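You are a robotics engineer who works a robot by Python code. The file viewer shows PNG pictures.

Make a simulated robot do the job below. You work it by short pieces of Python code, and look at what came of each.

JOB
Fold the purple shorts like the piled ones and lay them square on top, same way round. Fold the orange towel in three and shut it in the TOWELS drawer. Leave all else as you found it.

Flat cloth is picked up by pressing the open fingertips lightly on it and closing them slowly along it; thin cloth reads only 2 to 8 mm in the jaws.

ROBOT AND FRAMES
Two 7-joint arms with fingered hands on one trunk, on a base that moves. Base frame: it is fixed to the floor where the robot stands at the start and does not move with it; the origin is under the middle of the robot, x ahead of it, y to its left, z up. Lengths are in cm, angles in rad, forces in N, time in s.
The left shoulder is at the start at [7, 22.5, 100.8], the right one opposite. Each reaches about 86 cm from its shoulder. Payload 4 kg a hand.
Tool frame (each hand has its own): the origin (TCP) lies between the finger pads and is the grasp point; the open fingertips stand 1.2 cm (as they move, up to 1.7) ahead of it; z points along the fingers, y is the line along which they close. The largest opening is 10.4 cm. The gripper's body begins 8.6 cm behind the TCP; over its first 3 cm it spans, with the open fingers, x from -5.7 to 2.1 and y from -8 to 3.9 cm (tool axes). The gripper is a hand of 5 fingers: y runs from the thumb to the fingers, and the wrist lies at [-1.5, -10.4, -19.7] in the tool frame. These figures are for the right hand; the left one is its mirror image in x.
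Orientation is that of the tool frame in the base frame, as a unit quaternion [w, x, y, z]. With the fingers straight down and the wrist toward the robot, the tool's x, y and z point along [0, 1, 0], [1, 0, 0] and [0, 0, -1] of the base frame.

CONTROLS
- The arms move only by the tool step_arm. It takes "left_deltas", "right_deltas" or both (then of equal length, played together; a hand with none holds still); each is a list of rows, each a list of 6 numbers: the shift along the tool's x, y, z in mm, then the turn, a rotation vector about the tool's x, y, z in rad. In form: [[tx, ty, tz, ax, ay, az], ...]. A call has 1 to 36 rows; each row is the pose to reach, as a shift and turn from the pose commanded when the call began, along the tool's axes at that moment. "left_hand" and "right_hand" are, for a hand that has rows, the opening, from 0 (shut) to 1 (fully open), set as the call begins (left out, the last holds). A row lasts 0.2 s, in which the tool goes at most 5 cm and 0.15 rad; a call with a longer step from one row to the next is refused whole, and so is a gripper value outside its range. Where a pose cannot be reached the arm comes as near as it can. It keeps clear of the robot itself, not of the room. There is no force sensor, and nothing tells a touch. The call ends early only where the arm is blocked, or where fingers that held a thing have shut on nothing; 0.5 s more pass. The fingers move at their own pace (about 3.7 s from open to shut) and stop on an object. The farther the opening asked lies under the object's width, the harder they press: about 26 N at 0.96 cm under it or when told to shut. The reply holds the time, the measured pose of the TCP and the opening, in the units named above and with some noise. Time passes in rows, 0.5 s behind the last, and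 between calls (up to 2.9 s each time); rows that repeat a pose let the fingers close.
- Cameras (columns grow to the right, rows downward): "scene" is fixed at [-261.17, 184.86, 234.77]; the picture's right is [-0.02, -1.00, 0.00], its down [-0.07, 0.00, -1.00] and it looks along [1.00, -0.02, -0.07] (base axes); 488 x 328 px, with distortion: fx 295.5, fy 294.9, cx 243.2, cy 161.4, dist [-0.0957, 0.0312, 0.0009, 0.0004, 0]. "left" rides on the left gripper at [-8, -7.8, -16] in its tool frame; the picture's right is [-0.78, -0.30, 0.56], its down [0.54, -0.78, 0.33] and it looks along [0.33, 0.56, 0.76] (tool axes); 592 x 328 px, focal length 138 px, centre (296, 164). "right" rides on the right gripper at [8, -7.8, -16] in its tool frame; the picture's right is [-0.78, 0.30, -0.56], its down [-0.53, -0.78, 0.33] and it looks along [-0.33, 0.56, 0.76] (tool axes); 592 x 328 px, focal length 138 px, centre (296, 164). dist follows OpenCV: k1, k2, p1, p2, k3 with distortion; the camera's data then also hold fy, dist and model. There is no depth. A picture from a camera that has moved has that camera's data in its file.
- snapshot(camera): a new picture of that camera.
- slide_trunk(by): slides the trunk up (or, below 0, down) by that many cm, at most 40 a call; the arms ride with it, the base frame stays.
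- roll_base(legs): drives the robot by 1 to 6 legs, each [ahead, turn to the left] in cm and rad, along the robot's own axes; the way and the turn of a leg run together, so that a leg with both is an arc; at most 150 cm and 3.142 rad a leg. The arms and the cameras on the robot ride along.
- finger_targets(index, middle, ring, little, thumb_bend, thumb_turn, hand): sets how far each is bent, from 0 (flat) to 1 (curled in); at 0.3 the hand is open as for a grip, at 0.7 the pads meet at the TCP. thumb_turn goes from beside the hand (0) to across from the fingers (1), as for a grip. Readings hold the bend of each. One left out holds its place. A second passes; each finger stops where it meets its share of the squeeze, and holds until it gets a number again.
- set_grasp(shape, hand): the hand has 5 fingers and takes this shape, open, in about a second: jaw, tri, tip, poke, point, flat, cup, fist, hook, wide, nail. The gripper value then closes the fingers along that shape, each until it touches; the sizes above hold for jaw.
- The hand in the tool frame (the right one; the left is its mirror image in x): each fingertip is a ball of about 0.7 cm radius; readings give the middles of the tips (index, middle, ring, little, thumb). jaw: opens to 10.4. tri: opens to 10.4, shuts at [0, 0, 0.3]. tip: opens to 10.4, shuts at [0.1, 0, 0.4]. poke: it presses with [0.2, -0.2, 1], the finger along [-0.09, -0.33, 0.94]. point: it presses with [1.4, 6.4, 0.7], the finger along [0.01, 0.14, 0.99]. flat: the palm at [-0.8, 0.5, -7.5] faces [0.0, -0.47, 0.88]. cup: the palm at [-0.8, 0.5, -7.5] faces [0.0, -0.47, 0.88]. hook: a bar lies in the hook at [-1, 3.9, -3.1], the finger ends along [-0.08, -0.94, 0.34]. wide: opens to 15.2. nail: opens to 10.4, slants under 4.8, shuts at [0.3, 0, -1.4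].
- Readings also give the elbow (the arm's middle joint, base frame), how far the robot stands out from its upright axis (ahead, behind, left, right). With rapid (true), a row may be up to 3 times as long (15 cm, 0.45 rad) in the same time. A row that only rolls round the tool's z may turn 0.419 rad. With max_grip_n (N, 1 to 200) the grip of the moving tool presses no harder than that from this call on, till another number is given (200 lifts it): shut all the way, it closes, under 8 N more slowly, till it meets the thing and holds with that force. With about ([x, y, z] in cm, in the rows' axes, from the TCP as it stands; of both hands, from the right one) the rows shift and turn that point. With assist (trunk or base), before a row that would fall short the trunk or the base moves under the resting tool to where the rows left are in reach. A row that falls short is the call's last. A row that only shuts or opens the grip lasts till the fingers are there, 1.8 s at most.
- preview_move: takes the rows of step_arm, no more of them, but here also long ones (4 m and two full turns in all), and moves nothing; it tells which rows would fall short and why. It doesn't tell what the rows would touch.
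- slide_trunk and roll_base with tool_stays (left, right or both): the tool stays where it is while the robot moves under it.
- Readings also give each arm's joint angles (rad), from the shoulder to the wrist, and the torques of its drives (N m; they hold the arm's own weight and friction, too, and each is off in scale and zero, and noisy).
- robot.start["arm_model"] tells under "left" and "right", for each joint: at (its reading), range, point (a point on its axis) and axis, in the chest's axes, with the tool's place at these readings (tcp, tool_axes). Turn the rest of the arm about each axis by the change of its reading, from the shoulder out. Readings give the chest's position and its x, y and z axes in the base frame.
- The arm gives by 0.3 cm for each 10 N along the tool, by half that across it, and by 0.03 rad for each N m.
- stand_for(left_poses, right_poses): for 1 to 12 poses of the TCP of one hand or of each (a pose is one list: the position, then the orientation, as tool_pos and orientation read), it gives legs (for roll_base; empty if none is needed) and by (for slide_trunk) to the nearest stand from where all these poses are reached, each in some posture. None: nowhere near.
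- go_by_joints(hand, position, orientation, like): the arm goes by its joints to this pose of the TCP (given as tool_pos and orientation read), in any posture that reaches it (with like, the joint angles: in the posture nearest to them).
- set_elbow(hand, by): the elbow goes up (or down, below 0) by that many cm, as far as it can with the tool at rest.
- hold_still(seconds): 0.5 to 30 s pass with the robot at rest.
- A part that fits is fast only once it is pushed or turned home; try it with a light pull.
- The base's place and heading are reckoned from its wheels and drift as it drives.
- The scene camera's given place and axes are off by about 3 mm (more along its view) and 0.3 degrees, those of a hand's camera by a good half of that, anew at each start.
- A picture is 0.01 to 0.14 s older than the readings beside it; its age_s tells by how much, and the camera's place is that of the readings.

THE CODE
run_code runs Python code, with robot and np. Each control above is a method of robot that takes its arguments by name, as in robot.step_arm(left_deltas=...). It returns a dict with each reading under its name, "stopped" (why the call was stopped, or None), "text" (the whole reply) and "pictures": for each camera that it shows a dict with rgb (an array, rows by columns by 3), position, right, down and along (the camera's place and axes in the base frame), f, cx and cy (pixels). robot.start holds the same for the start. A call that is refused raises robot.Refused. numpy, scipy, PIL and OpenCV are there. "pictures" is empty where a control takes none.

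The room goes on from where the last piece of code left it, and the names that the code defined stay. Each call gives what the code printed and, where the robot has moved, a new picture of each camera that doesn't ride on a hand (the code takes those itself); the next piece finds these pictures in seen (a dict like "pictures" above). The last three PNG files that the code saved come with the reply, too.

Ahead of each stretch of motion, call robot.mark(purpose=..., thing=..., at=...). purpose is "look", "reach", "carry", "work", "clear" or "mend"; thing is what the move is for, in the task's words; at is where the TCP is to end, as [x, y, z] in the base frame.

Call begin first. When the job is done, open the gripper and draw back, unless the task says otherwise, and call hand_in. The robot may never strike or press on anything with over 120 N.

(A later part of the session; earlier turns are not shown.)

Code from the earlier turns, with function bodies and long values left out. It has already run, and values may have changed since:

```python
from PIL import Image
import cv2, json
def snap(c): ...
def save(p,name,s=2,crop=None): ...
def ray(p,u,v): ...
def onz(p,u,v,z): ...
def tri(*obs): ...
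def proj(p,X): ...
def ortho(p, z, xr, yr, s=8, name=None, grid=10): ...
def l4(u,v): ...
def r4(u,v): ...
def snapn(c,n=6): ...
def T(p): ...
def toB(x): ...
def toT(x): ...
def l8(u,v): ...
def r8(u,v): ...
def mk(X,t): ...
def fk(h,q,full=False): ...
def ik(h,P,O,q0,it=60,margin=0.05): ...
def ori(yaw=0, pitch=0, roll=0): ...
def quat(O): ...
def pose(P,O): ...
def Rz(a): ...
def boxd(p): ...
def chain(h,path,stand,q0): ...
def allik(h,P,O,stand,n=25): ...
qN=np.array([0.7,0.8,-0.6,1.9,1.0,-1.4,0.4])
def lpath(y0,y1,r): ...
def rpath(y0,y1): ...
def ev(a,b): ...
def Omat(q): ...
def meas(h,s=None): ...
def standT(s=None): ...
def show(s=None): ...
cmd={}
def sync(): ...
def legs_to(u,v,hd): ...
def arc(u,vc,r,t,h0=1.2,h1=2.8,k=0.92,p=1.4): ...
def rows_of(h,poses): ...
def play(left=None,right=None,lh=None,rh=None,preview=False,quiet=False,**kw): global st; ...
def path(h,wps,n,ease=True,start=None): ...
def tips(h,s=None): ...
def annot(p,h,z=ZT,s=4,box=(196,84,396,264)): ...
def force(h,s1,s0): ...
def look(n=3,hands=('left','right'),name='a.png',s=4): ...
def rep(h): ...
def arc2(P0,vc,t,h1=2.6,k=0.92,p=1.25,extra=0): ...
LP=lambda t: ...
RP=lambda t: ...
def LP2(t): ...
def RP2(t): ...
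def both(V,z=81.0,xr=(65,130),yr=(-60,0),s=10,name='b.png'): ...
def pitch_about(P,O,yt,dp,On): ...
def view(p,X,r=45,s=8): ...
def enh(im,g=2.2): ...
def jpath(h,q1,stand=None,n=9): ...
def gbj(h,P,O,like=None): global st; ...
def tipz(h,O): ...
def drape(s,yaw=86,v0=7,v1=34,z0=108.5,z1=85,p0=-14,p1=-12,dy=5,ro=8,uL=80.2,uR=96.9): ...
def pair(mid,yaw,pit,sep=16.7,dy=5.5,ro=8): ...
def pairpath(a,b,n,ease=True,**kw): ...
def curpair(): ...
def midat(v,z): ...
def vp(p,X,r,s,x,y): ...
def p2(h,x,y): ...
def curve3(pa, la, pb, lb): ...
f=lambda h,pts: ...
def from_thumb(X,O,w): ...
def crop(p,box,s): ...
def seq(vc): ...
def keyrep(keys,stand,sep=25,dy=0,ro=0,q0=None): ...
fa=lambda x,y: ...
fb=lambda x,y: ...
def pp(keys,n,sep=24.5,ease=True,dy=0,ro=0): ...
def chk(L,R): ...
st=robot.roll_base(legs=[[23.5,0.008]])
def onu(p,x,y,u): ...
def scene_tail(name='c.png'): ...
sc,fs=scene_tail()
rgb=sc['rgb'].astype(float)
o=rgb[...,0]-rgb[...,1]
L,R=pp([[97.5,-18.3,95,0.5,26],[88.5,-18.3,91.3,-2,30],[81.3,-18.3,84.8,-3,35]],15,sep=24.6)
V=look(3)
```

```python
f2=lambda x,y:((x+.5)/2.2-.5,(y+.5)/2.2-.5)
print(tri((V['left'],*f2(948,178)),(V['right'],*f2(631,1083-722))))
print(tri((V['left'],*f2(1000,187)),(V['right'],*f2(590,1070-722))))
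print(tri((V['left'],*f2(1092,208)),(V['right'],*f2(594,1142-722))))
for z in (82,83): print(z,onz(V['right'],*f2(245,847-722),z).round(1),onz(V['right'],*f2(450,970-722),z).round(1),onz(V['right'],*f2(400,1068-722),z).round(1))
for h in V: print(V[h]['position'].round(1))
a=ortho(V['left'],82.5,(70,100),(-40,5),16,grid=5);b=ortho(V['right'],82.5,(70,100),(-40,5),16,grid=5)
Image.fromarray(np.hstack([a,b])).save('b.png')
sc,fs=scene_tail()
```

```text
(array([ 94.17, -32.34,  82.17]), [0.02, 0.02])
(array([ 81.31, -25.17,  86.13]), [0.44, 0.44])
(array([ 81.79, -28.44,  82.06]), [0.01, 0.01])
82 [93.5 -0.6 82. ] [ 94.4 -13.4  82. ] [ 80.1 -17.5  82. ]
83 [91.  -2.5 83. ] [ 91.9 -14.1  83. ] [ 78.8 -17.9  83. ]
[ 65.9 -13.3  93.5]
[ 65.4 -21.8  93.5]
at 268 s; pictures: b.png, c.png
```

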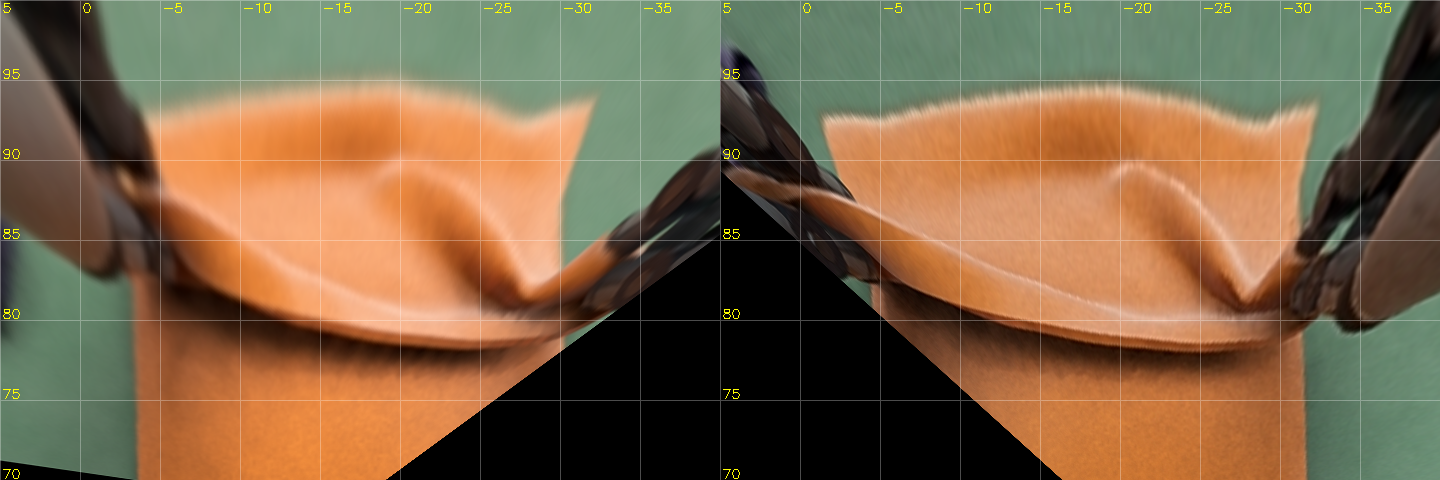

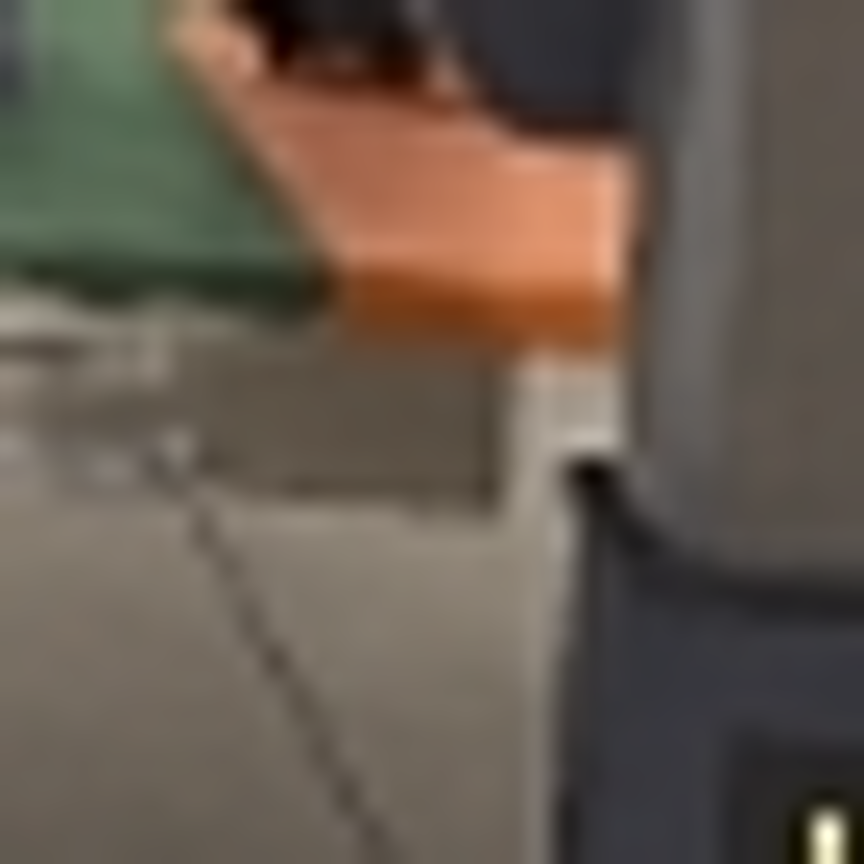

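```python
Ld,Rd=pp([[80.9,-18.4,83.0,-3,35]],3,sep=24.9)
L,R=pp([[80.9,-18.4,83.0,-3,35],[75,-18,84,-2,37],[66,-17.7,85,0,45],[57.5,-17.6,83,0,58],[58,-17.6,79.5,0,65],[62,-17.6,79.3,0,65]],30,sep=26)
chk(L,R);r=play(L,R,preview=True)
for q0 in (np.array(st['left_joint angles']),qN):
    a=chain('left',L,standT(),q0)
    for o in a[::4]: print(o['q'].round(2),round(o['ep'],2),round(o['elb']),round(o['ch'],1))
b=chain('right',R,standT(),np.array(st['right_joint angles']))
for o in b[::4]: print(o['q'].round(2),round(o['ep'],2),round(o['elb']),round(o['ch'],1))
```

```text
[0.02, 49.01, 34.09, 10.66, 25.09, 93.19, 0.05] [ 0.47  0.29 -1.98  1.53 -1.29 -1.89  2.  ] [ 0.05  0.86 -1.4   1.69 -1.67 -1.5   2.32] q2max 0.35 1.08
every row is in reach
left fingertips at the last pose, as now bent (base frame): [[58.3, -23.4, 79.7], [58.7, -21.6, 79.6], [58.6, -20.0, 79.4], [58.1, -18.4, 80.1], [57.8, -22.7, 78.4]]
right fingertips at the last pose, as now bent (base frame): [[50.9, -47.0, 79.5], [49.9, -48.8, 79.3], [49.2, -50.2, 79.3], [47.8, -51.3, 80.1], [50.0, -47.5, 78.4]]
[ 1.31  0.24 -2.21  1.69 -0.13 -1.43  2.19] 0.01 113 13.4
[ 1.28  0.24 -2.23  1.71 -0.16 -1.48  2.21] 0.01 112 13.4
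[ 1.24  0.24 -2.26  1.86 -0.21 -1.68  2.22] 0.0 111 13.3
[ 1.16  0.19 -2.32  1.95 -0.32 -1.94  2.22] 0.0 109 12.5
[ 0.72  0.34 -2.06  1.96 -0.9  -1.96  1.85] 0.0 99 10.7
[ 0.48  0.34 -2.03  1.83 -1.26 -1.96  1.8 ] 0.0 94 13.2
[ 0.42  0.29 -2.02  1.56 -1.35 -1.96  1.96] 0.01 93 12.3
[ 0.46  0.29 -1.99  1.53 -1.3  -1.9   2.  ] 0.01 94 12.4
[ 0.27  0.2  -0.86  1.69 -0.72 -0.94  1.14] 0.01 92 11.0
[ 0.23  0.22 -0.87  1.71 -0.78 -0.93  1.18] 0.01 92 11.3
[ 0.1   0.25 -0.9   1.86 -0.89 -1.    1.2 ] 0.0 91 11.9
[-0.04  0.29 -0.97  1.95 -1.15 -1.04  1.32] 0.0 91 11.2
[-0.18  0.34 -1.08  1.96 -1.48 -1.12  1.52] 0.0 92 12.4
[-0.23  0.37 -1.18  1.83 -1.79 -1.25  1.77] 0.0 92 13.6
[-0.17  0.32 -1.22  1.56 -1.94 -1.36  2.  ] 0.01 91 12.8
[-0.12  0.3  -1.19  1.53 -1.9  -1.32  2.01] 0.01 91 12.5
[ 0.51  0.91 -1.21  1.89 -0.56 -0.97  1.7 ] 0.01 104 20.9
[ 0.47  0.93 -1.21  1.9  -0.63 -0.97  1.75] 0.01 104 21.1
[ 0.37  1.   -1.23  2.03 -0.74 -1.05  1.8 ] 0.0 105 19.0
[ 0.24  1.06 -1.27  2.12 -0.99 -1.15  1.91] 0.0 106 16.1
[ 0.1   1.08 -1.35  2.13 -1.3  -1.3   2.04] 0.0 106 16.4
[-0.02  1.01 -1.43  2.   -1.59 -1.48  2.16] 0.0 104 20.3
[-0.01  0.87 -1.43  1.72 -1.72 -1.57  2.31] 0.01 100 20.5
[ 0.04  0.86 -1.4   1.69 -1.68 -1.51  2.32] 0.01 100 20.3
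at 268 s; pictures: scene
```

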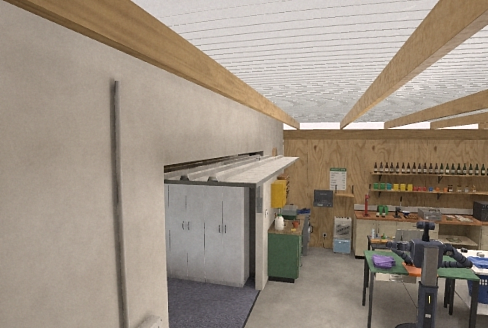

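```python
play(Ld,Rd,quiet=True)
robot.mark(purpose='clear',thing='orange towel',at=list(map(float,toB([76.5,-18.4,83.8]))))
L1,R1=pp([[80.9,-18.6,83.1,-3,35]],5,sep=25.6,ease=False)
old=dict(cmd);cmd['left'],cmd['right']=L1[-1],R1[-1]
L2,R2=pp([[76.3,-18.4,83.7,-2,37]],5,sep=26)
cmd.update(old)
play(L1+L2,R1+R2,lh=0.3,rh=0.3)
V=look(3)
both(V,81.3,(60,105),(-45,15),12)
Image.fromarray(np.vstack([cv2.resize(V[h]['rgb'],None,fx=2.2,fy=2.2,interpolation=cv2.INTER_CUBIC) for h in V])).save('c.png')
```

```text
t 271.1 stopped None stand [ 24.8  -7.2  -0.4 122.9]
left [76.61 -5.44 83.81] y [ 0.8  -0.03  0.6 ] z [ 0.6  -0.02 -0.8 ] w 3.04 q [ 1.21  0.26 -2.19  1.81 -0.24 -1.62  2.15] elb [ 62.  22. 110.]
right [ 75.69 -31.43  83.76] y [ 0.8  -0.03  0.6 ] z [ 0.6  -0.02 -0.8 ] w 3.18 q [ 0.39  1.   -1.23  2.   -0.72 -1.03  1.81] elb [ 40. -56. 105.]
at 271 s; pictures: scene, a.png, b.png, c.png
```

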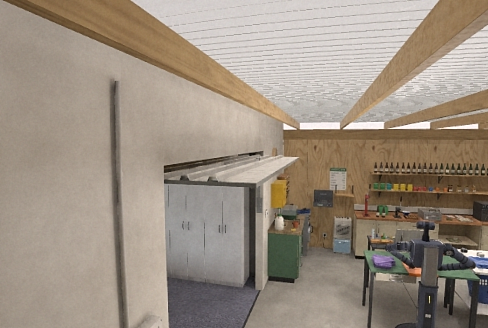

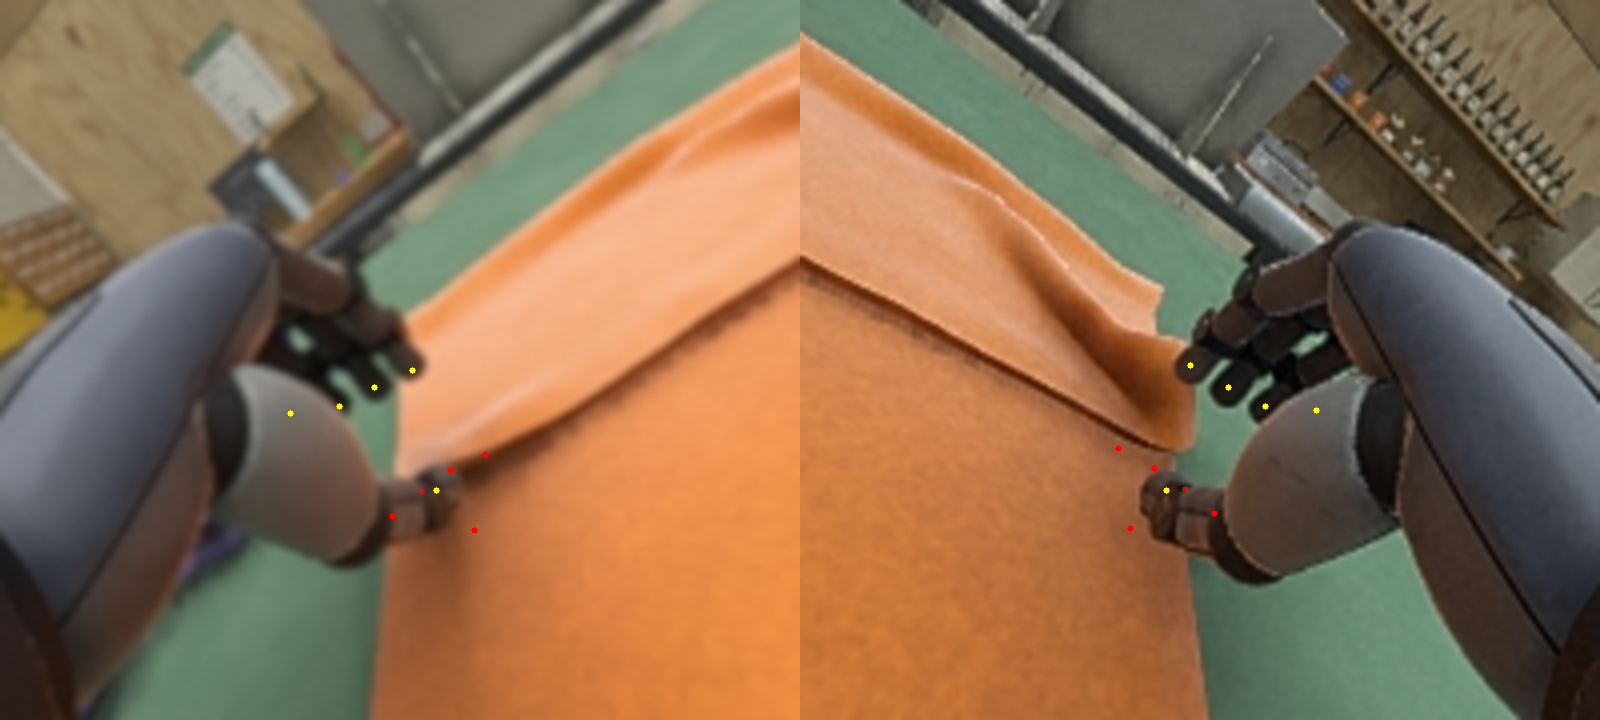

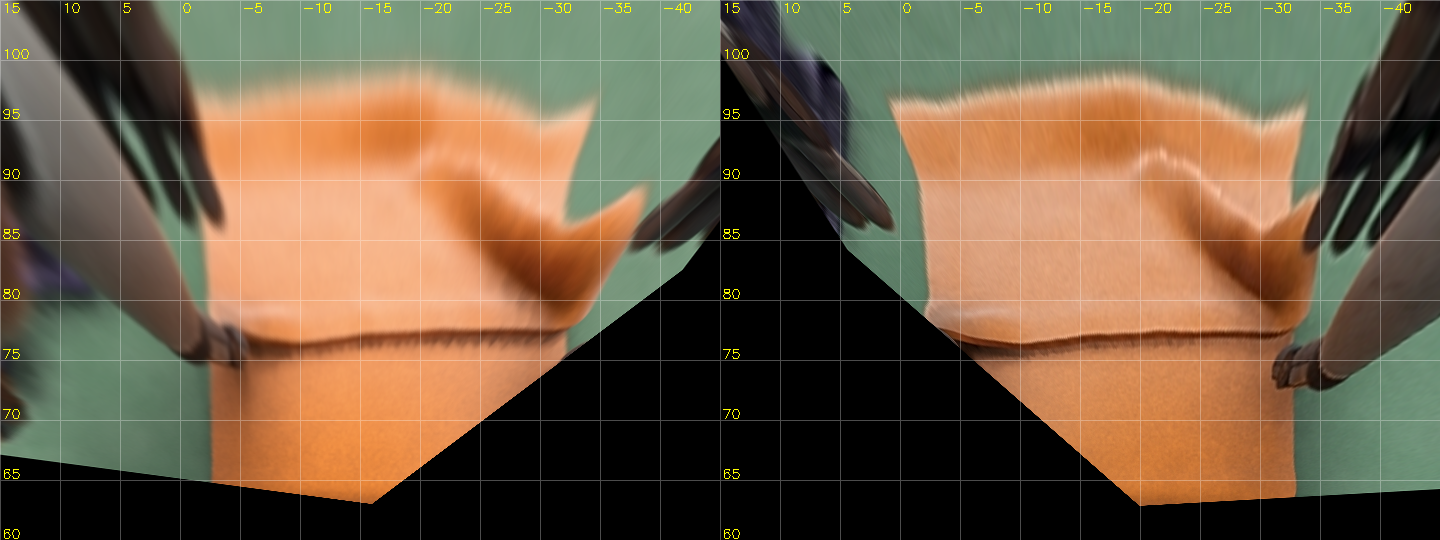

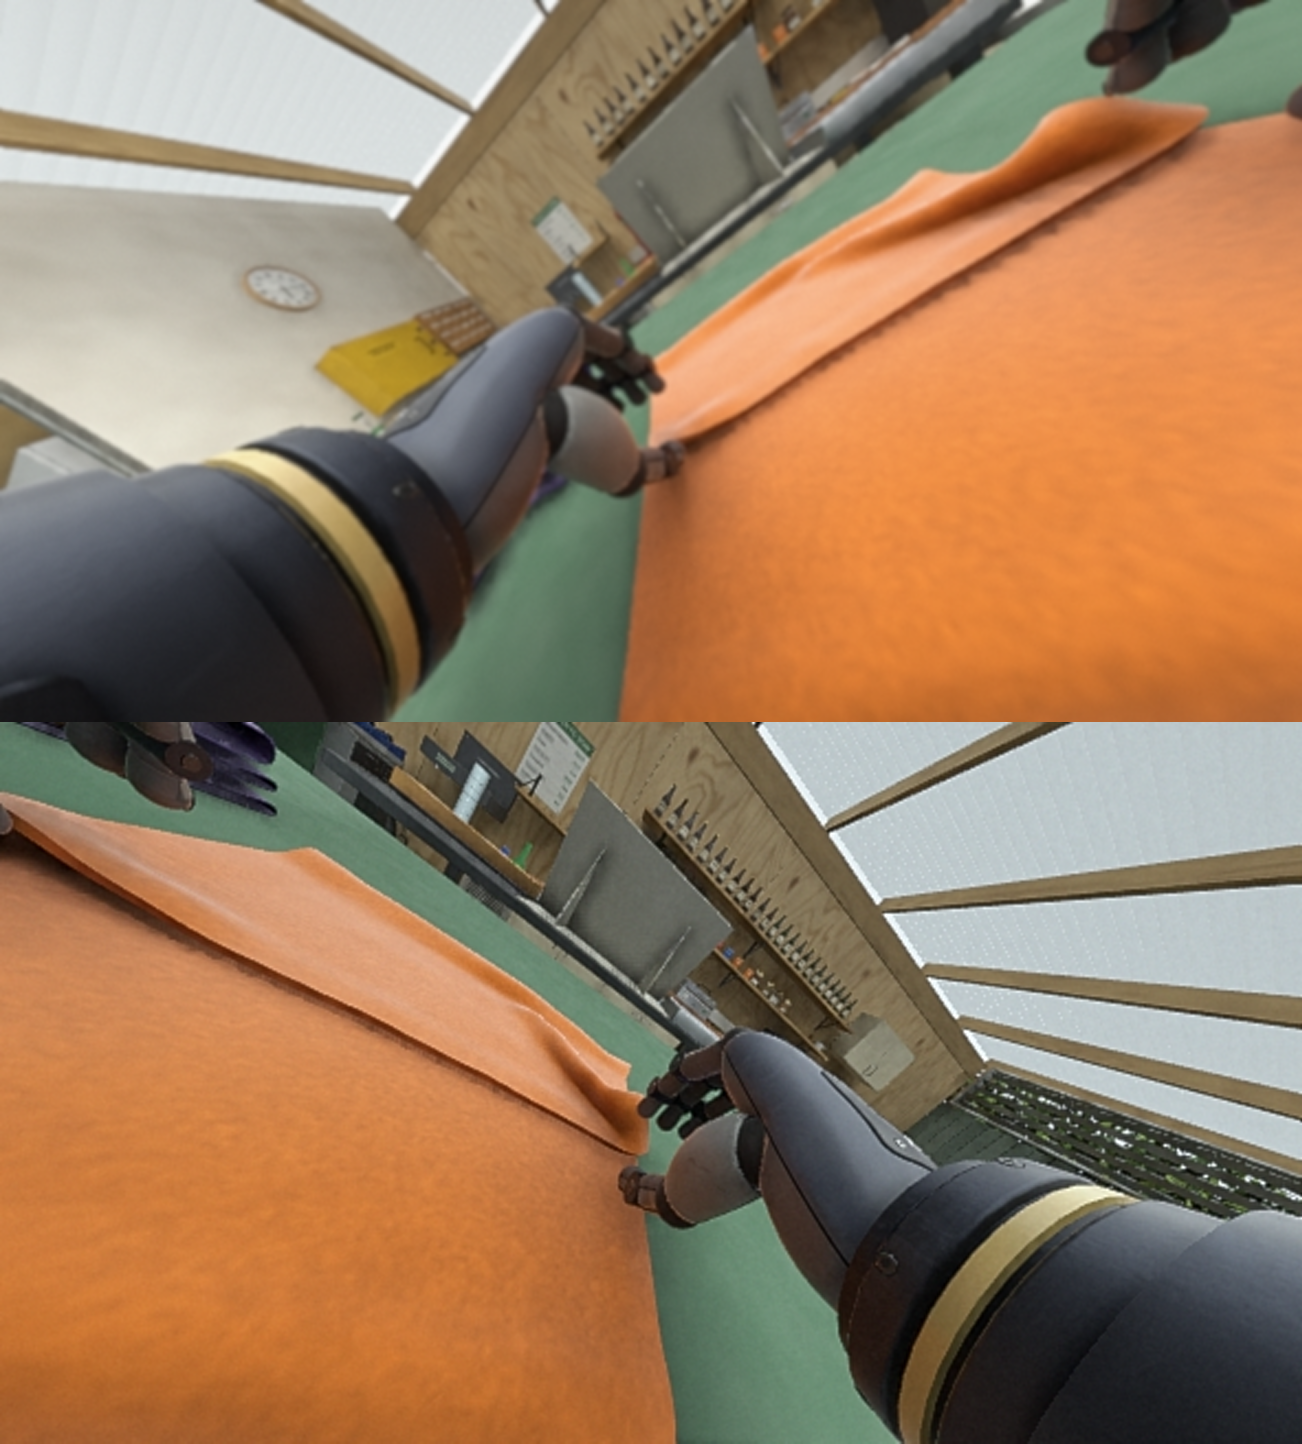

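```python
V=look(8)
XL=tips('left')[4];XR=tips('right')[4];print(tips('left').round(1),tips('right').round(1))
a=enh(crop(V['left'],(275,165,375,235),8),1.6);b=enh(crop(V['right'],(0,20,100,90),8),1.6)
c=enh(crop(V['left'],(460,20,560,90),8),1.6);d=enh(crop(V['right'],(215,135,315,205),8),1.6)
Image.fromarray(np.vstack([np.hstack([a,b]),np.hstack([c,d])])).save('b.png')
for h in V: print(V[h]['position'].round(1))
```

```text
[[78.5 -6.1 84.8]
 [78.8 -4.4 85. ]
 [78.5 -2.9 85.2]
 [78.  -1.4 86.3]
 [74.9 -5.3 82.2]] [[ 77.8 -30.9  84.8]
 [ 77.7 -32.6  84.8]
 [ 77.4 -34.2  85.1]
 [ 76.8 -35.7  86.3]
 [ 73.9 -31.4  82.2]]
[ 60.5 -12.9  91.9]
[ 60.2 -22.8  91.8]
at 271 s; pictures: a.png, b.png
```

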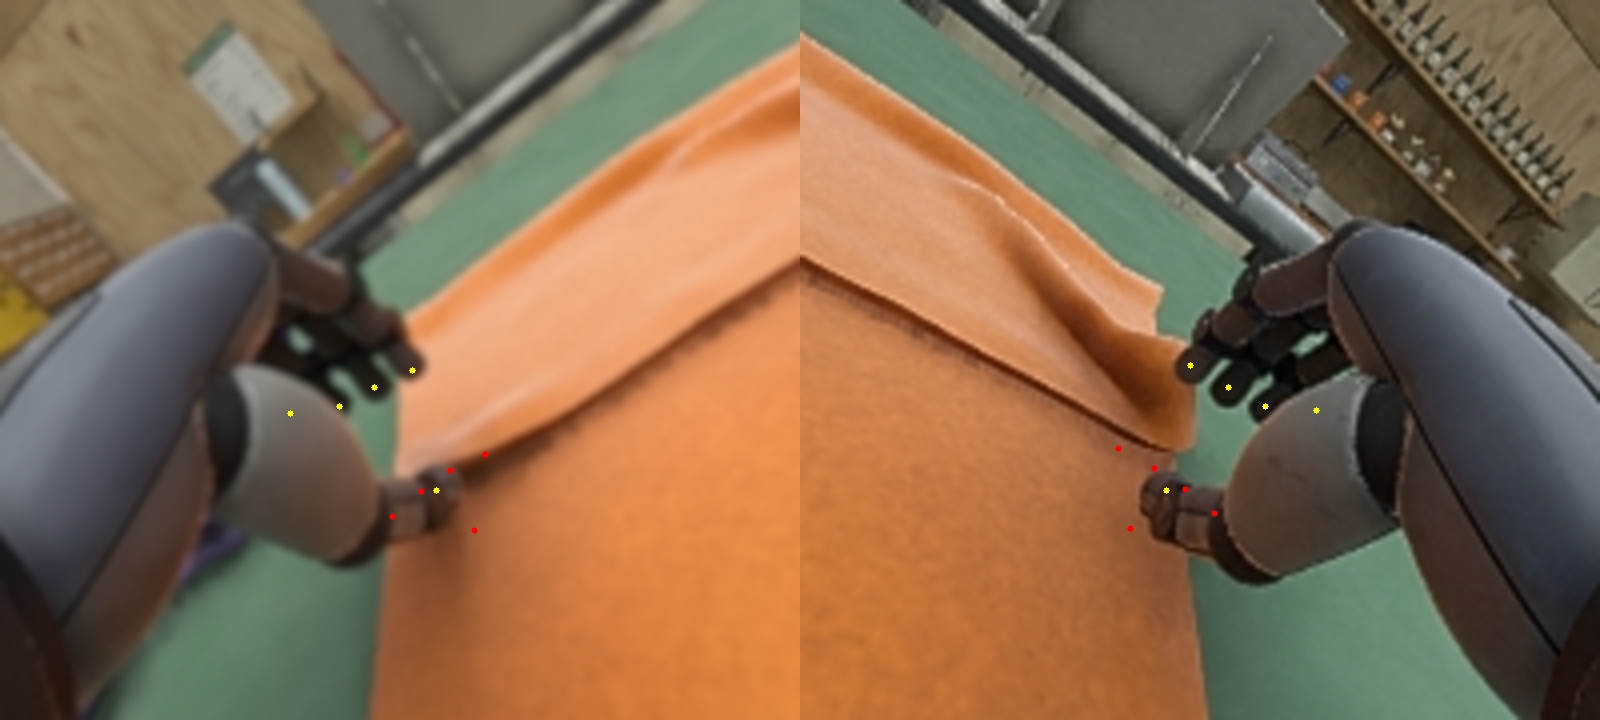

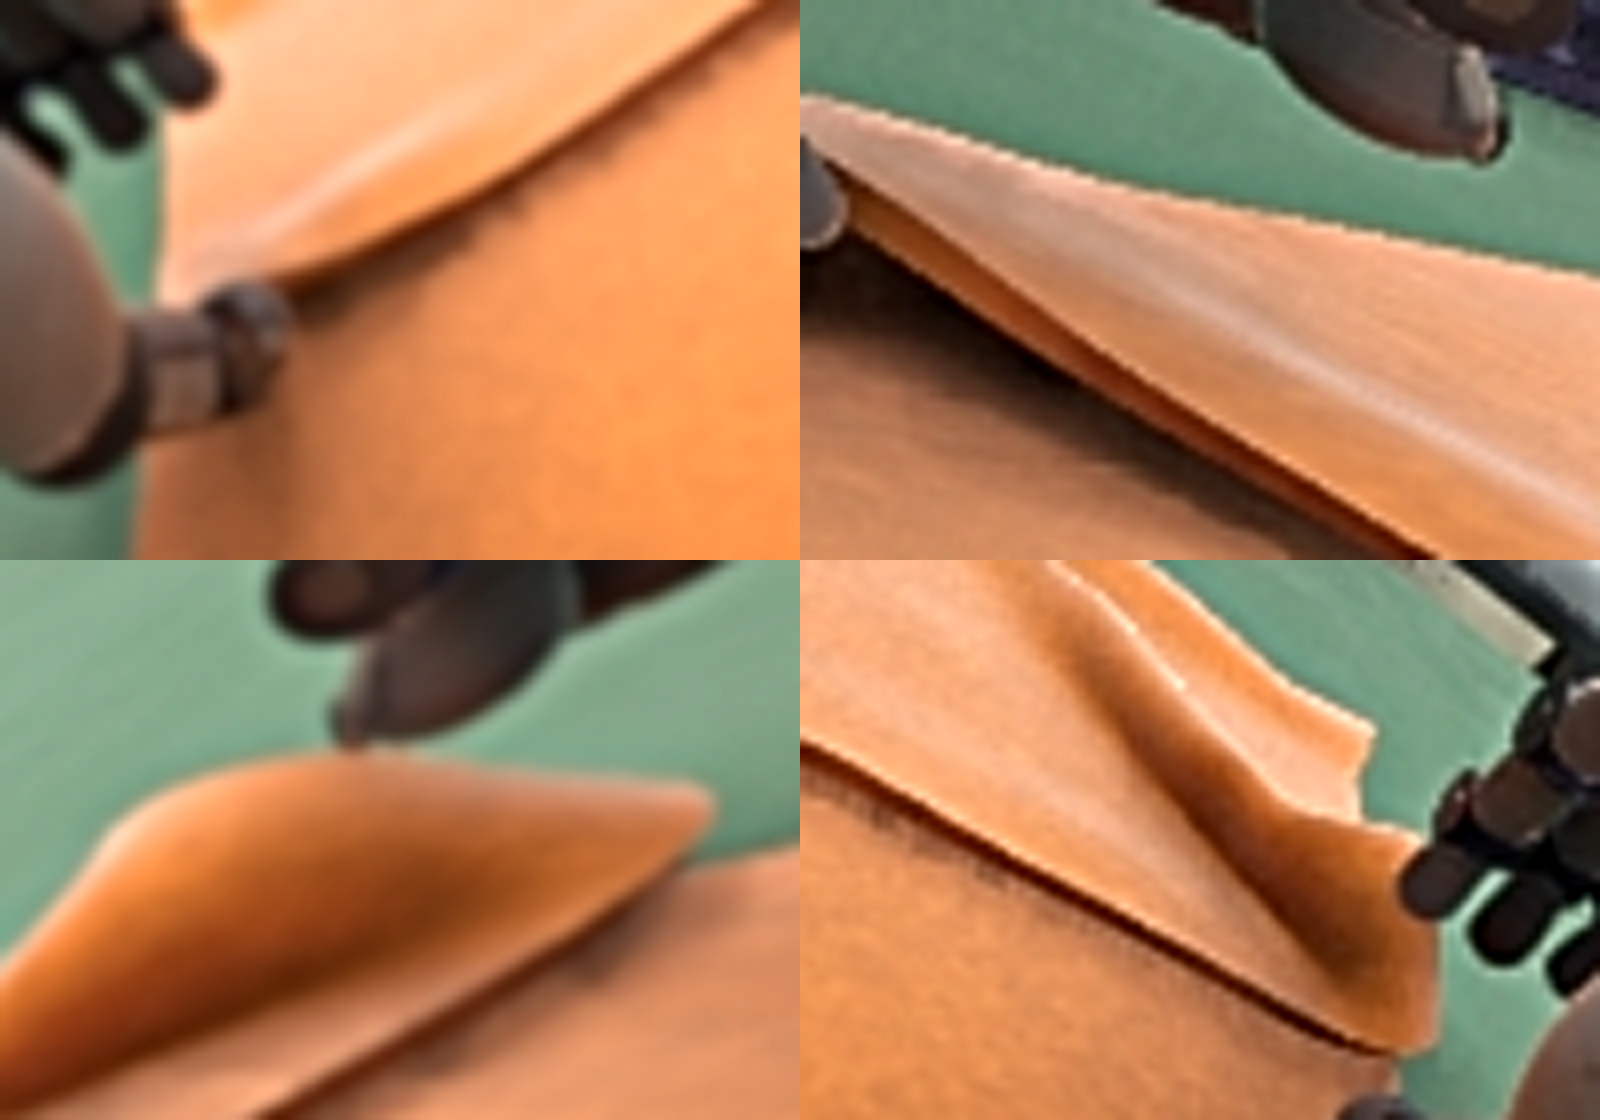

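```python
A=lambda x,y:(275+(x+.5)/8-.5,165+(y+.5)/8-.5);B=lambda x,y:((x-800+.5)/8-.5,20+(y+.5)/8-.5)
C=lambda x,y:(460+(x+.5)/8-.5,20+(y-560+.5)/8-.5);D=lambda x,y:(215+(x-800+.5)/8-.5,135+(y-560+.5)/8-.5)
print('corner',tri((V['left'],*C(712,800)),(V['right'],*D(1425,1050))))
print('hump',tri((V['left'],*C(370,750)),(V['right'],*D(1405,835))))
for x in curve3(V['left'],[C(*p) for p in [(200,778),(280,757),(370,750),(460,762),(560,778),(650,783),(700,787)]],V['right'],[D(*p) for p in [(1340,820),(1400,832),(1425,850),(1440,920),(1441,980),(1438,1030),(1425,1050)]]): print(x[0].round(1),x[1])
print('edge right')
for x in curve3(V['left'],[C(*p) for p in [(700,835),(650,870),(560,925),(450,995),(300,1090)]],V['right'],[D(*p) for p in [(1420,1055),(1370,1045),(1320,1020),(1200,945),(1000,835),(800,735)]]): print(x[0].round(1),x[1])
print('edge left')
for x in curve3(V['left'],[A(*p) for p in [(285,280),(340,262),(420,225),(500,180),(620,100)]],V['right'],[B(*p) for p in [(800,135),(850,168),(950,230),(1050,305),(1200,410),(1300,470),(1430,550),(1700,700),(2000,850)]]): print(x[0].round(1),x[1])
for p in [(850,168),(950,230),(1050,305),(1200,410)]: print([onz(V['right'],*B(*p),z).round(1).tolist() for z in (81.5,82,82.5,83)])
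for p in [(285,280),(340,262),(420,225),(500,180)]: print([onz(V['left'],*A(*p),z).round(1).tolist() for z in (81.5,82,82.5,83)])
print(proj(V['right'],XL))
```

```text
corner (array([ 78.6 , -33.73,  81.19]), [0.02, 0.02])
hump (array([ 77.56, -29.82,  85.  ]), [0.36, 0.36])
[ 79.9 -30.6  84.6] [0.05, 0.05]
[ 77.6 -29.2  85.2] [0.0, 0.0]
[ 79.9 -32.3  83.6] [0.01, 0.01]
[ 80.  -33.1  82.8] [0.0, 0.0]
[ 79.7 -33.7  81.9] [0.0, 0.0]
[ 79.2 -33.9  81.5] [0.0, 0.0]
[ 78.7 -33.7  81.4] [0.0, 0.0]
edge right
[ 78.4 -33.3  81. ] [0.0, 0.0]
[ 78.8 -33.3  80.7] [0.0, 0.0]
[ 80.4 -34.1  79.7] [0.0, 0.0]
[ 82.5 -35.1  78.4] [0.0, 0.0]
[ 86.4 -36.7  75.9] [0.0, 0.0]
edge left
[77.9 -5.2 80.7] [0.0, 0.0]
[80.4 -5.4 78.9] [0.0, 0.0]
[77.3 -8.2 80.8] [0.05, 0.05]
[ 74.7 -10.3  82.5] [0.04, 0.04]
[ 71.  -12.5  85. ] [0.0, 0.0]
[[77.4, -3.7, 81.5], [76.6, -4.6, 82.0], [75.8, -5.5, 82.5], [74.9, -6.4, 83.0]]
[[77.3, -4.5, 81.5], [76.5, -5.3, 82.0], [75.7, -6.2, 82.5], [74.8, -7.1, 83.0]]
[[77.0, -5.5, 81.5], [76.2, -6.4, 82.0], [75.3, -7.2, 82.5], [74.5, -8.0, 83.0]]
[[76.6, -7.0, 81.5], [75.8, -7.8, 82.0], [75.0, -8.5, 82.5], [74.2, -9.3, 83.0]]
[[76.7, -5.7, 81.5], [76.0, -6.1, 82.0], [75.2, -6.4, 82.5], [74.4, -6.8, 83.0]]
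[[76.4, -6.9, 81.5], [75.6, -7.2, 82.0], [74.8, -7.5, 82.5], [74.1, -7.8, 83.0]]
[[76.1, -8.5, 81.5], [75.4, -8.7, 82.0], [74.6, -8.9, 82.5], [73.9, -9.1, 83.0]]
[[76.1, -10.0, 81.5], [75.3, -10.2, 82.0], [74.6, -10.3, 82.5], [73.8, -10.4, 83.0]]
[-19.99  37.78   9.34]
at 271 s; pictures: none, as the robot has not moved
```

```python
OS=ori(85,48,0)
R=path('right',[((76,-35.5,85),ori(25,40,0)),((80.3,-37.5,84.6),OS)],15)
b=chain('right',R,standT(),np.array(st['right_joint angles']))
for o in b[::2]: print(o['q'].round(2),round(o['ep'],2),round(o['elb']),round(o['ch'],1))
r=play(right=R,preview=True)
P,O=R[-1];print('wrist',P+O@np.array([-1.5,-10.4,-19.7]),'cam',P+O@np.array([8,-7.8,-16]),'thumb',P+O@np.array([0,-3,0.33]))
```

```text
[ 0.41  1.03 -1.23  1.99 -0.75 -0.94  1.84] 0.0 106 21.2
[ 0.41  1.14 -1.22  1.95 -0.9  -0.71  2.01] 0.0 109 23.1
[ 0.38  1.22 -1.15  1.84 -1.4  -0.44  2.49] 0.0 111 23.7
[ 1.47  1.1  -2.52  1.72 -1.61 -0.82  2.95] 1.12 120 22.9
[ 1.45  1.06 -2.52  1.68 -1.77 -0.85  2.95] 4.11 119 22.6
[ 1.41  1.01 -2.52  1.6  -1.93 -0.92  2.95] 6.75 118 22.1
[ 1.37  0.95 -2.52  1.5  -2.06 -1.02  2.95] 8.64 117 21.6
[ 1.33  0.91 -2.52  1.41 -2.15 -1.1   2.95] 9.7 116 21.2
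every row is in reach
right fingertips at the last pose, as now bent (base frame): [[65.6, -57.6, 86.1], [67.2, -58.2, 86.1], [68.7, -59.1, 86.4], [69.7, -60.3, 87.4], [65.0, -60.8, 82.7]]
wrist [ 79.91 -59.15  90.05] cam [ 70.84 -53.85  89.51] thumb [ 80.15 -39.26  82.15]
at 271 s; pictures: scene
```

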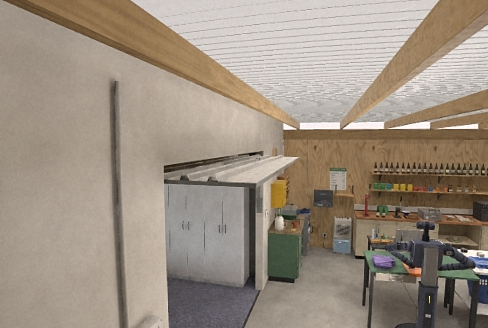

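```python
qr=np.array(st['right_joint angles'])
for yaw,pit in [(85,48),(85,35),(70,45),(70,35),(60,40)]:
    R=path('right',[((80.3,-37.5,84.6),ori(yaw,pit,0))],15)
    for nm,q0 in (('now',qr),('low',np.array([0.1,0.5,-0.4,2,-0.6,-0.6,1.2])),('f2',np.array([0.3,0.9,-0.9,1.5,1.0,0.8,0.3]))):
        b=chain('right',R if nm!='f2' else R[-1:],standT(),q0)
        print(yaw,pit,nm,b[-1]['q'].round(2),round(max(o['ep']+10*o['eo'] for o in b),2),round(b[-1]['elb']),'min|q6|',round(min(abs(o['q'][5]) for o in b),2))
print(r.keys())
```

```text
85 48 now [ 1.33  0.91 -2.52  1.41 -2.15 -1.1   2.95] 15.21 116 min|q6| 0.37
85 48 low [ 1.01  0.44 -0.78  0.08 -0.84  1.93  0.94] 1.21 106 min|q6| 0.03
85 48 f2 [ 0.98  0.42 -1.49  0.08 -0.11  1.95  0.96] 1.26 107 min|q6| 1.95
85 35 now [ 1.46  0.95 -2.52  1.56 -2.12 -0.74  2.95] 14.22 119 min|q6| 0.23
85 35 low [ 0.89  0.7  -1.02  0.58 -0.68  1.56  1.17] 0.01 107 min|q6| 0.04
85 35 f2 [ 1.05  0.73 -1.57  0.58 -0.23  1.5   1.05] 0.02 110 min|q6| 1.5
70 45 now [ 1.41  0.97 -2.52  1.55 -1.94 -0.92  2.95] 11.44 118 min|q6| 0.39
70 45 low [ 0.59  0.76 -0.67  0.81 -0.62  1.35  1.23] 0.0 103 min|q6| 0.02
70 45 f2 [ 0.88  0.88 -1.45  0.81 -0.    1.27  0.99] 0.01 109 min|q6| 1.27
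70 35 now [ 1.51  1.   -2.52  1.64 -1.91 -0.65  2.95] 10.69 120 min|q6| 0.22
70 35 low [ 0.69  0.89 -0.94  0.99 -0.57  1.15  1.29] 0.01 107 min|q6| 0.08
70 35 f2 [ 0.98  0.95 -1.54  0.99 -0.12  1.09  1.09] 0.02 111 min|q6| 1.09
60 40 now [ 1.48  1.01 -2.52  1.63 -1.8  -0.76  2.95] 8.53 120 min|q6| 0.32
60 40 low [ 0.47  0.91 -0.71  1.13 -0.54  0.99  1.3 ] 0.0 105 min|q6| 0.03
60 40 f2 [ 0.86  1.03 -1.46  1.13  0.05  0.92  0.98] 0.0 111 min|q6| 0.92
dict_keys(['stopped', 'text', 'every row is in reach', 'right fingertips at the last pose, as now bent (base frame)', 'pictures'])
at 271 s; pictures: none, as the robot has not moved
```

```python
V0=V
robot.mark(purpose='mend',thing='orange towel (ruck in the first fold)',at=list(map(float,toB([92.6,-17.5,82.3]))))
L,R=pp([[76.3,-18.2,86.5,-1.5,33,25],[81,-17.8,89.5,0,20,23]],6,ease=False)
play(L,R,lh=0.36,rh=0.36)
V=look(6)
both(V,81.0,(60,105),(-45,15),12)
Image.fromarray(np.vstack([cv2.resize(V[h]['rgb'],None,fx=2.2,fy=2.2,interpolation=cv2.INTER_CUBIC) for h in V])).save('c.png')
```

```text
t 272.7 stopped None stand [ 24.8  -7.2  -0.4 123. ]
left [80.95 -6.3  89.55] y [0.94 0.   0.34] z [ 0.34  0.   -0.94] w 3.57 q [ 1.39  0.32 -1.97  1.83  0.25 -1.4   1.92] elb [ 63.  24. 117.]
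right [ 80.94 -29.25  89.62] y [0.94 0.   0.34] z [ 0.34  0.   -0.94] w 3.67 q [ 0.75  0.97 -1.2   2.03  0.07 -1.04  1.33] elb [ 46. -56. 109.]
at 273 s; pictures: scene, a.png, b.png, c.png
```

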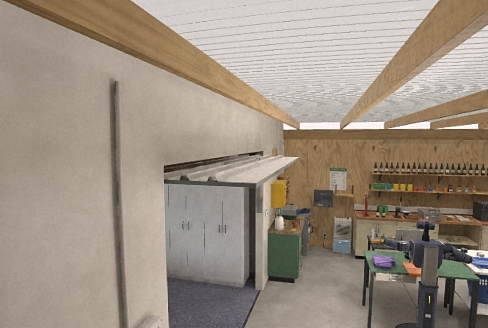

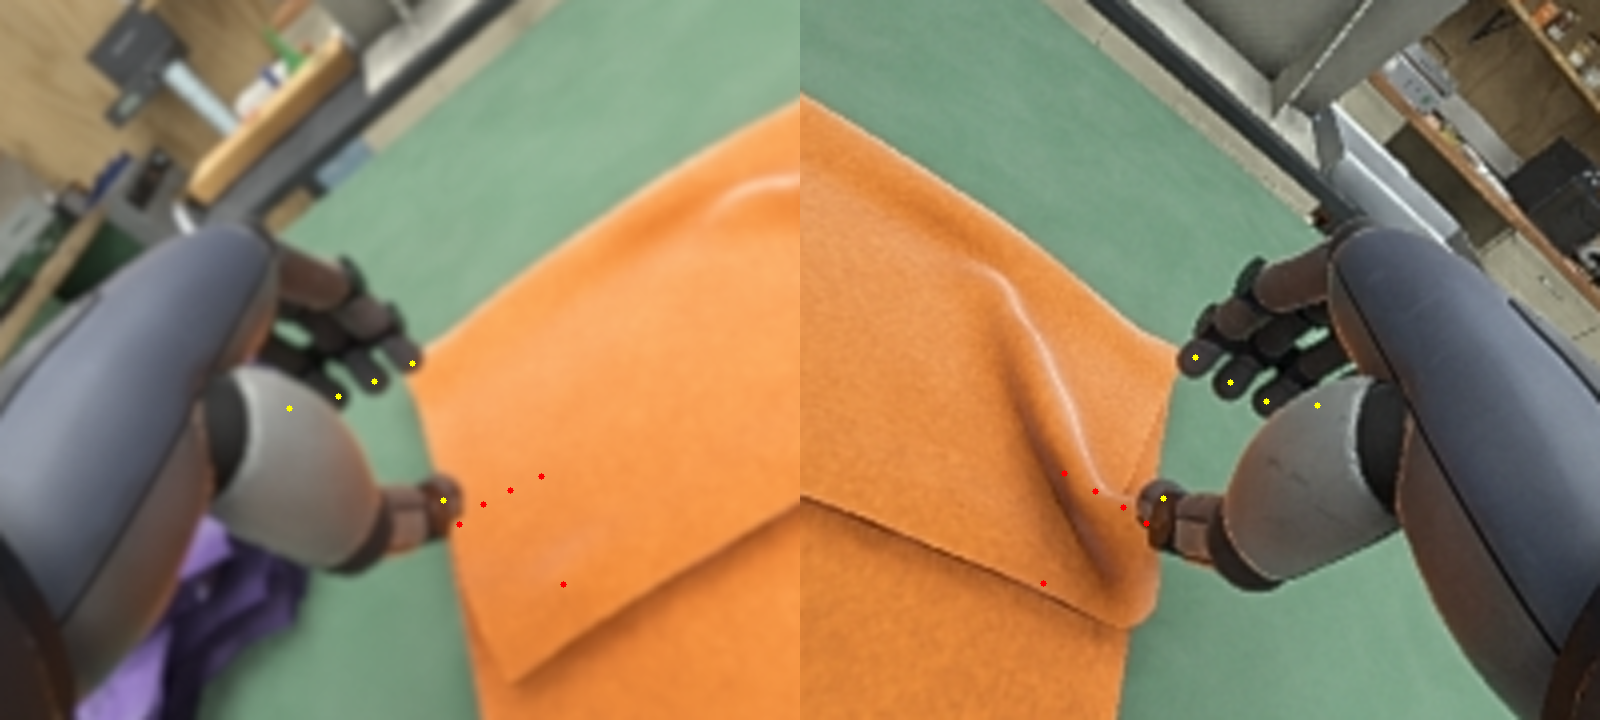

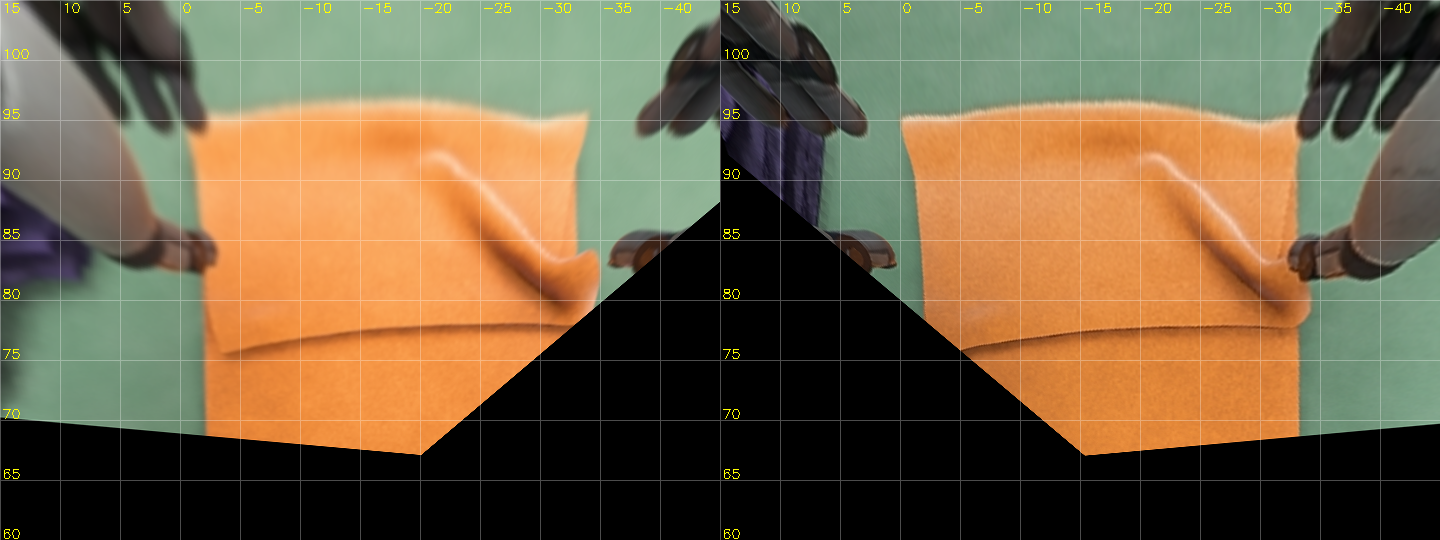

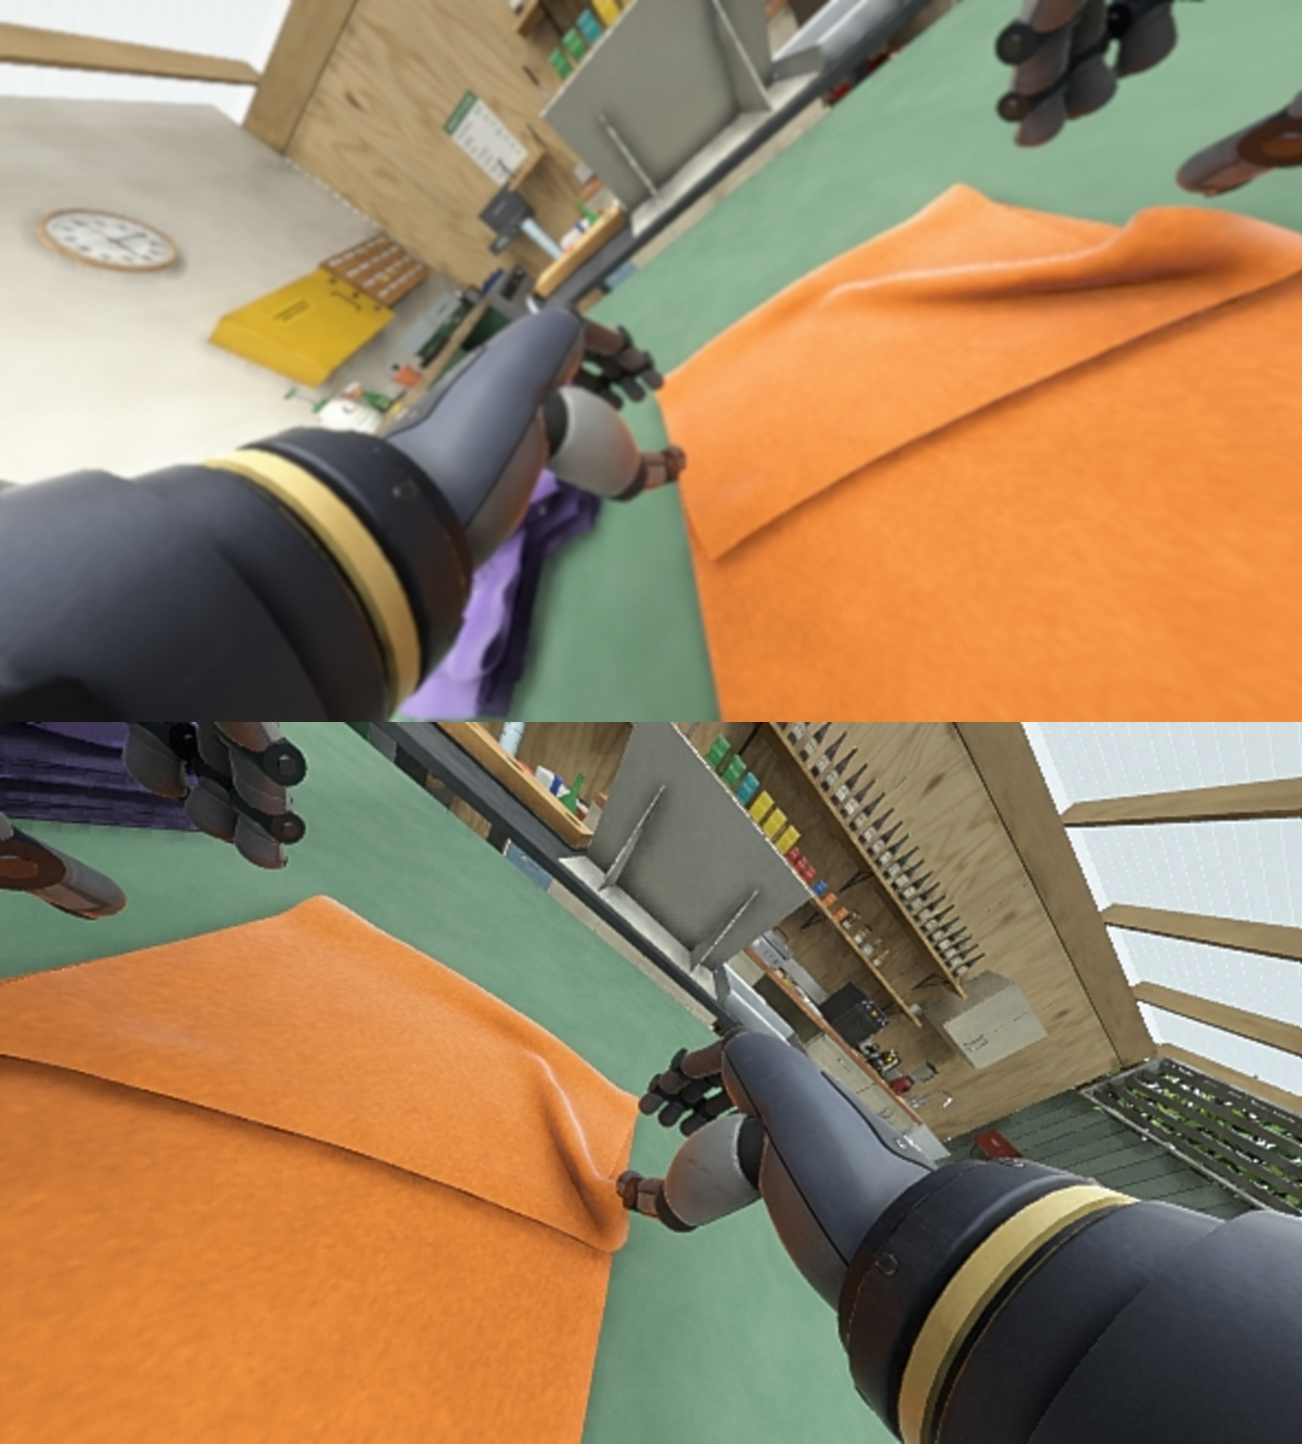

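```python
print(np.array(st['left_fingertips']).round(2),np.array(st['right_fingertips']).round(2))
w=3.6
OL=ori(-3,4,-3);OR=ori(3,4,3)
XL=np.array([90.3,-7.0,81.5]);XR=np.array([90.3,-27.5,81.5])
gl=from_thumb(XL,OL,w);gr=from_thumb(XR,OR,w)
L=path('left',[(gl[0]+[-3.5,0,6],ori(-2,9,-2)),(gl[0]+[0,0,1.6],OL)],9);R=path('right',[(gr[0]+[-3.5,0,6],ori(2,9,2)),(gr[0]+[0,0,1.6],OR)],9)
chk(L,R)
play(L,R);s_free=st
V=look(6)
both(V,81.6,(75,105),(-45,10),14)
```

```text
[[-0.61  2.44  0.5 ]
 [ 1.08  2.59  0.33]
 [ 2.63  2.73 -0.01]
 [ 4.17  2.76 -1.18]
 [-0.03 -2.69  0.28]] [[ 0.61  2.67  0.37]
 [-1.14  2.59  0.38]
 [-2.79  2.59  0.11]
 [-4.19  2.84 -1.25]
 [-0.03 -2.62  0.3 ]]
[0.0, 56.75, 38.74, 12.53, 20.27, 108.52, 0.54] [ 1.35  0.16 -1.91  1.09  0.77 -0.8   1.41] [ 1.01  0.61 -1.28  1.28  0.68 -0.81  0.82] q2max 0.32 0.93
t 275.0 stopped None stand [ 24.8  -7.2  -0.4 123. ]
left [92.71 -7.09 83.65] y [ 1.   -0.06  0.07] z [ 0.07 -0.05 -1.  ] w 3.57 q [ 1.36  0.16 -1.91  1.12  0.75 -0.81  1.42] elb [ 64.  19. 115.]
right [ 92.74 -27.4   83.68] y [1.   0.05 0.07] z [ 0.07  0.06 -1.  ] w 3.67 q [ 1.    0.63 -1.26  1.31  0.67 -0.82  0.83] elb [ 56. -47. 108.]
at 275 s; pictures: scene, a.png, b.png
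```

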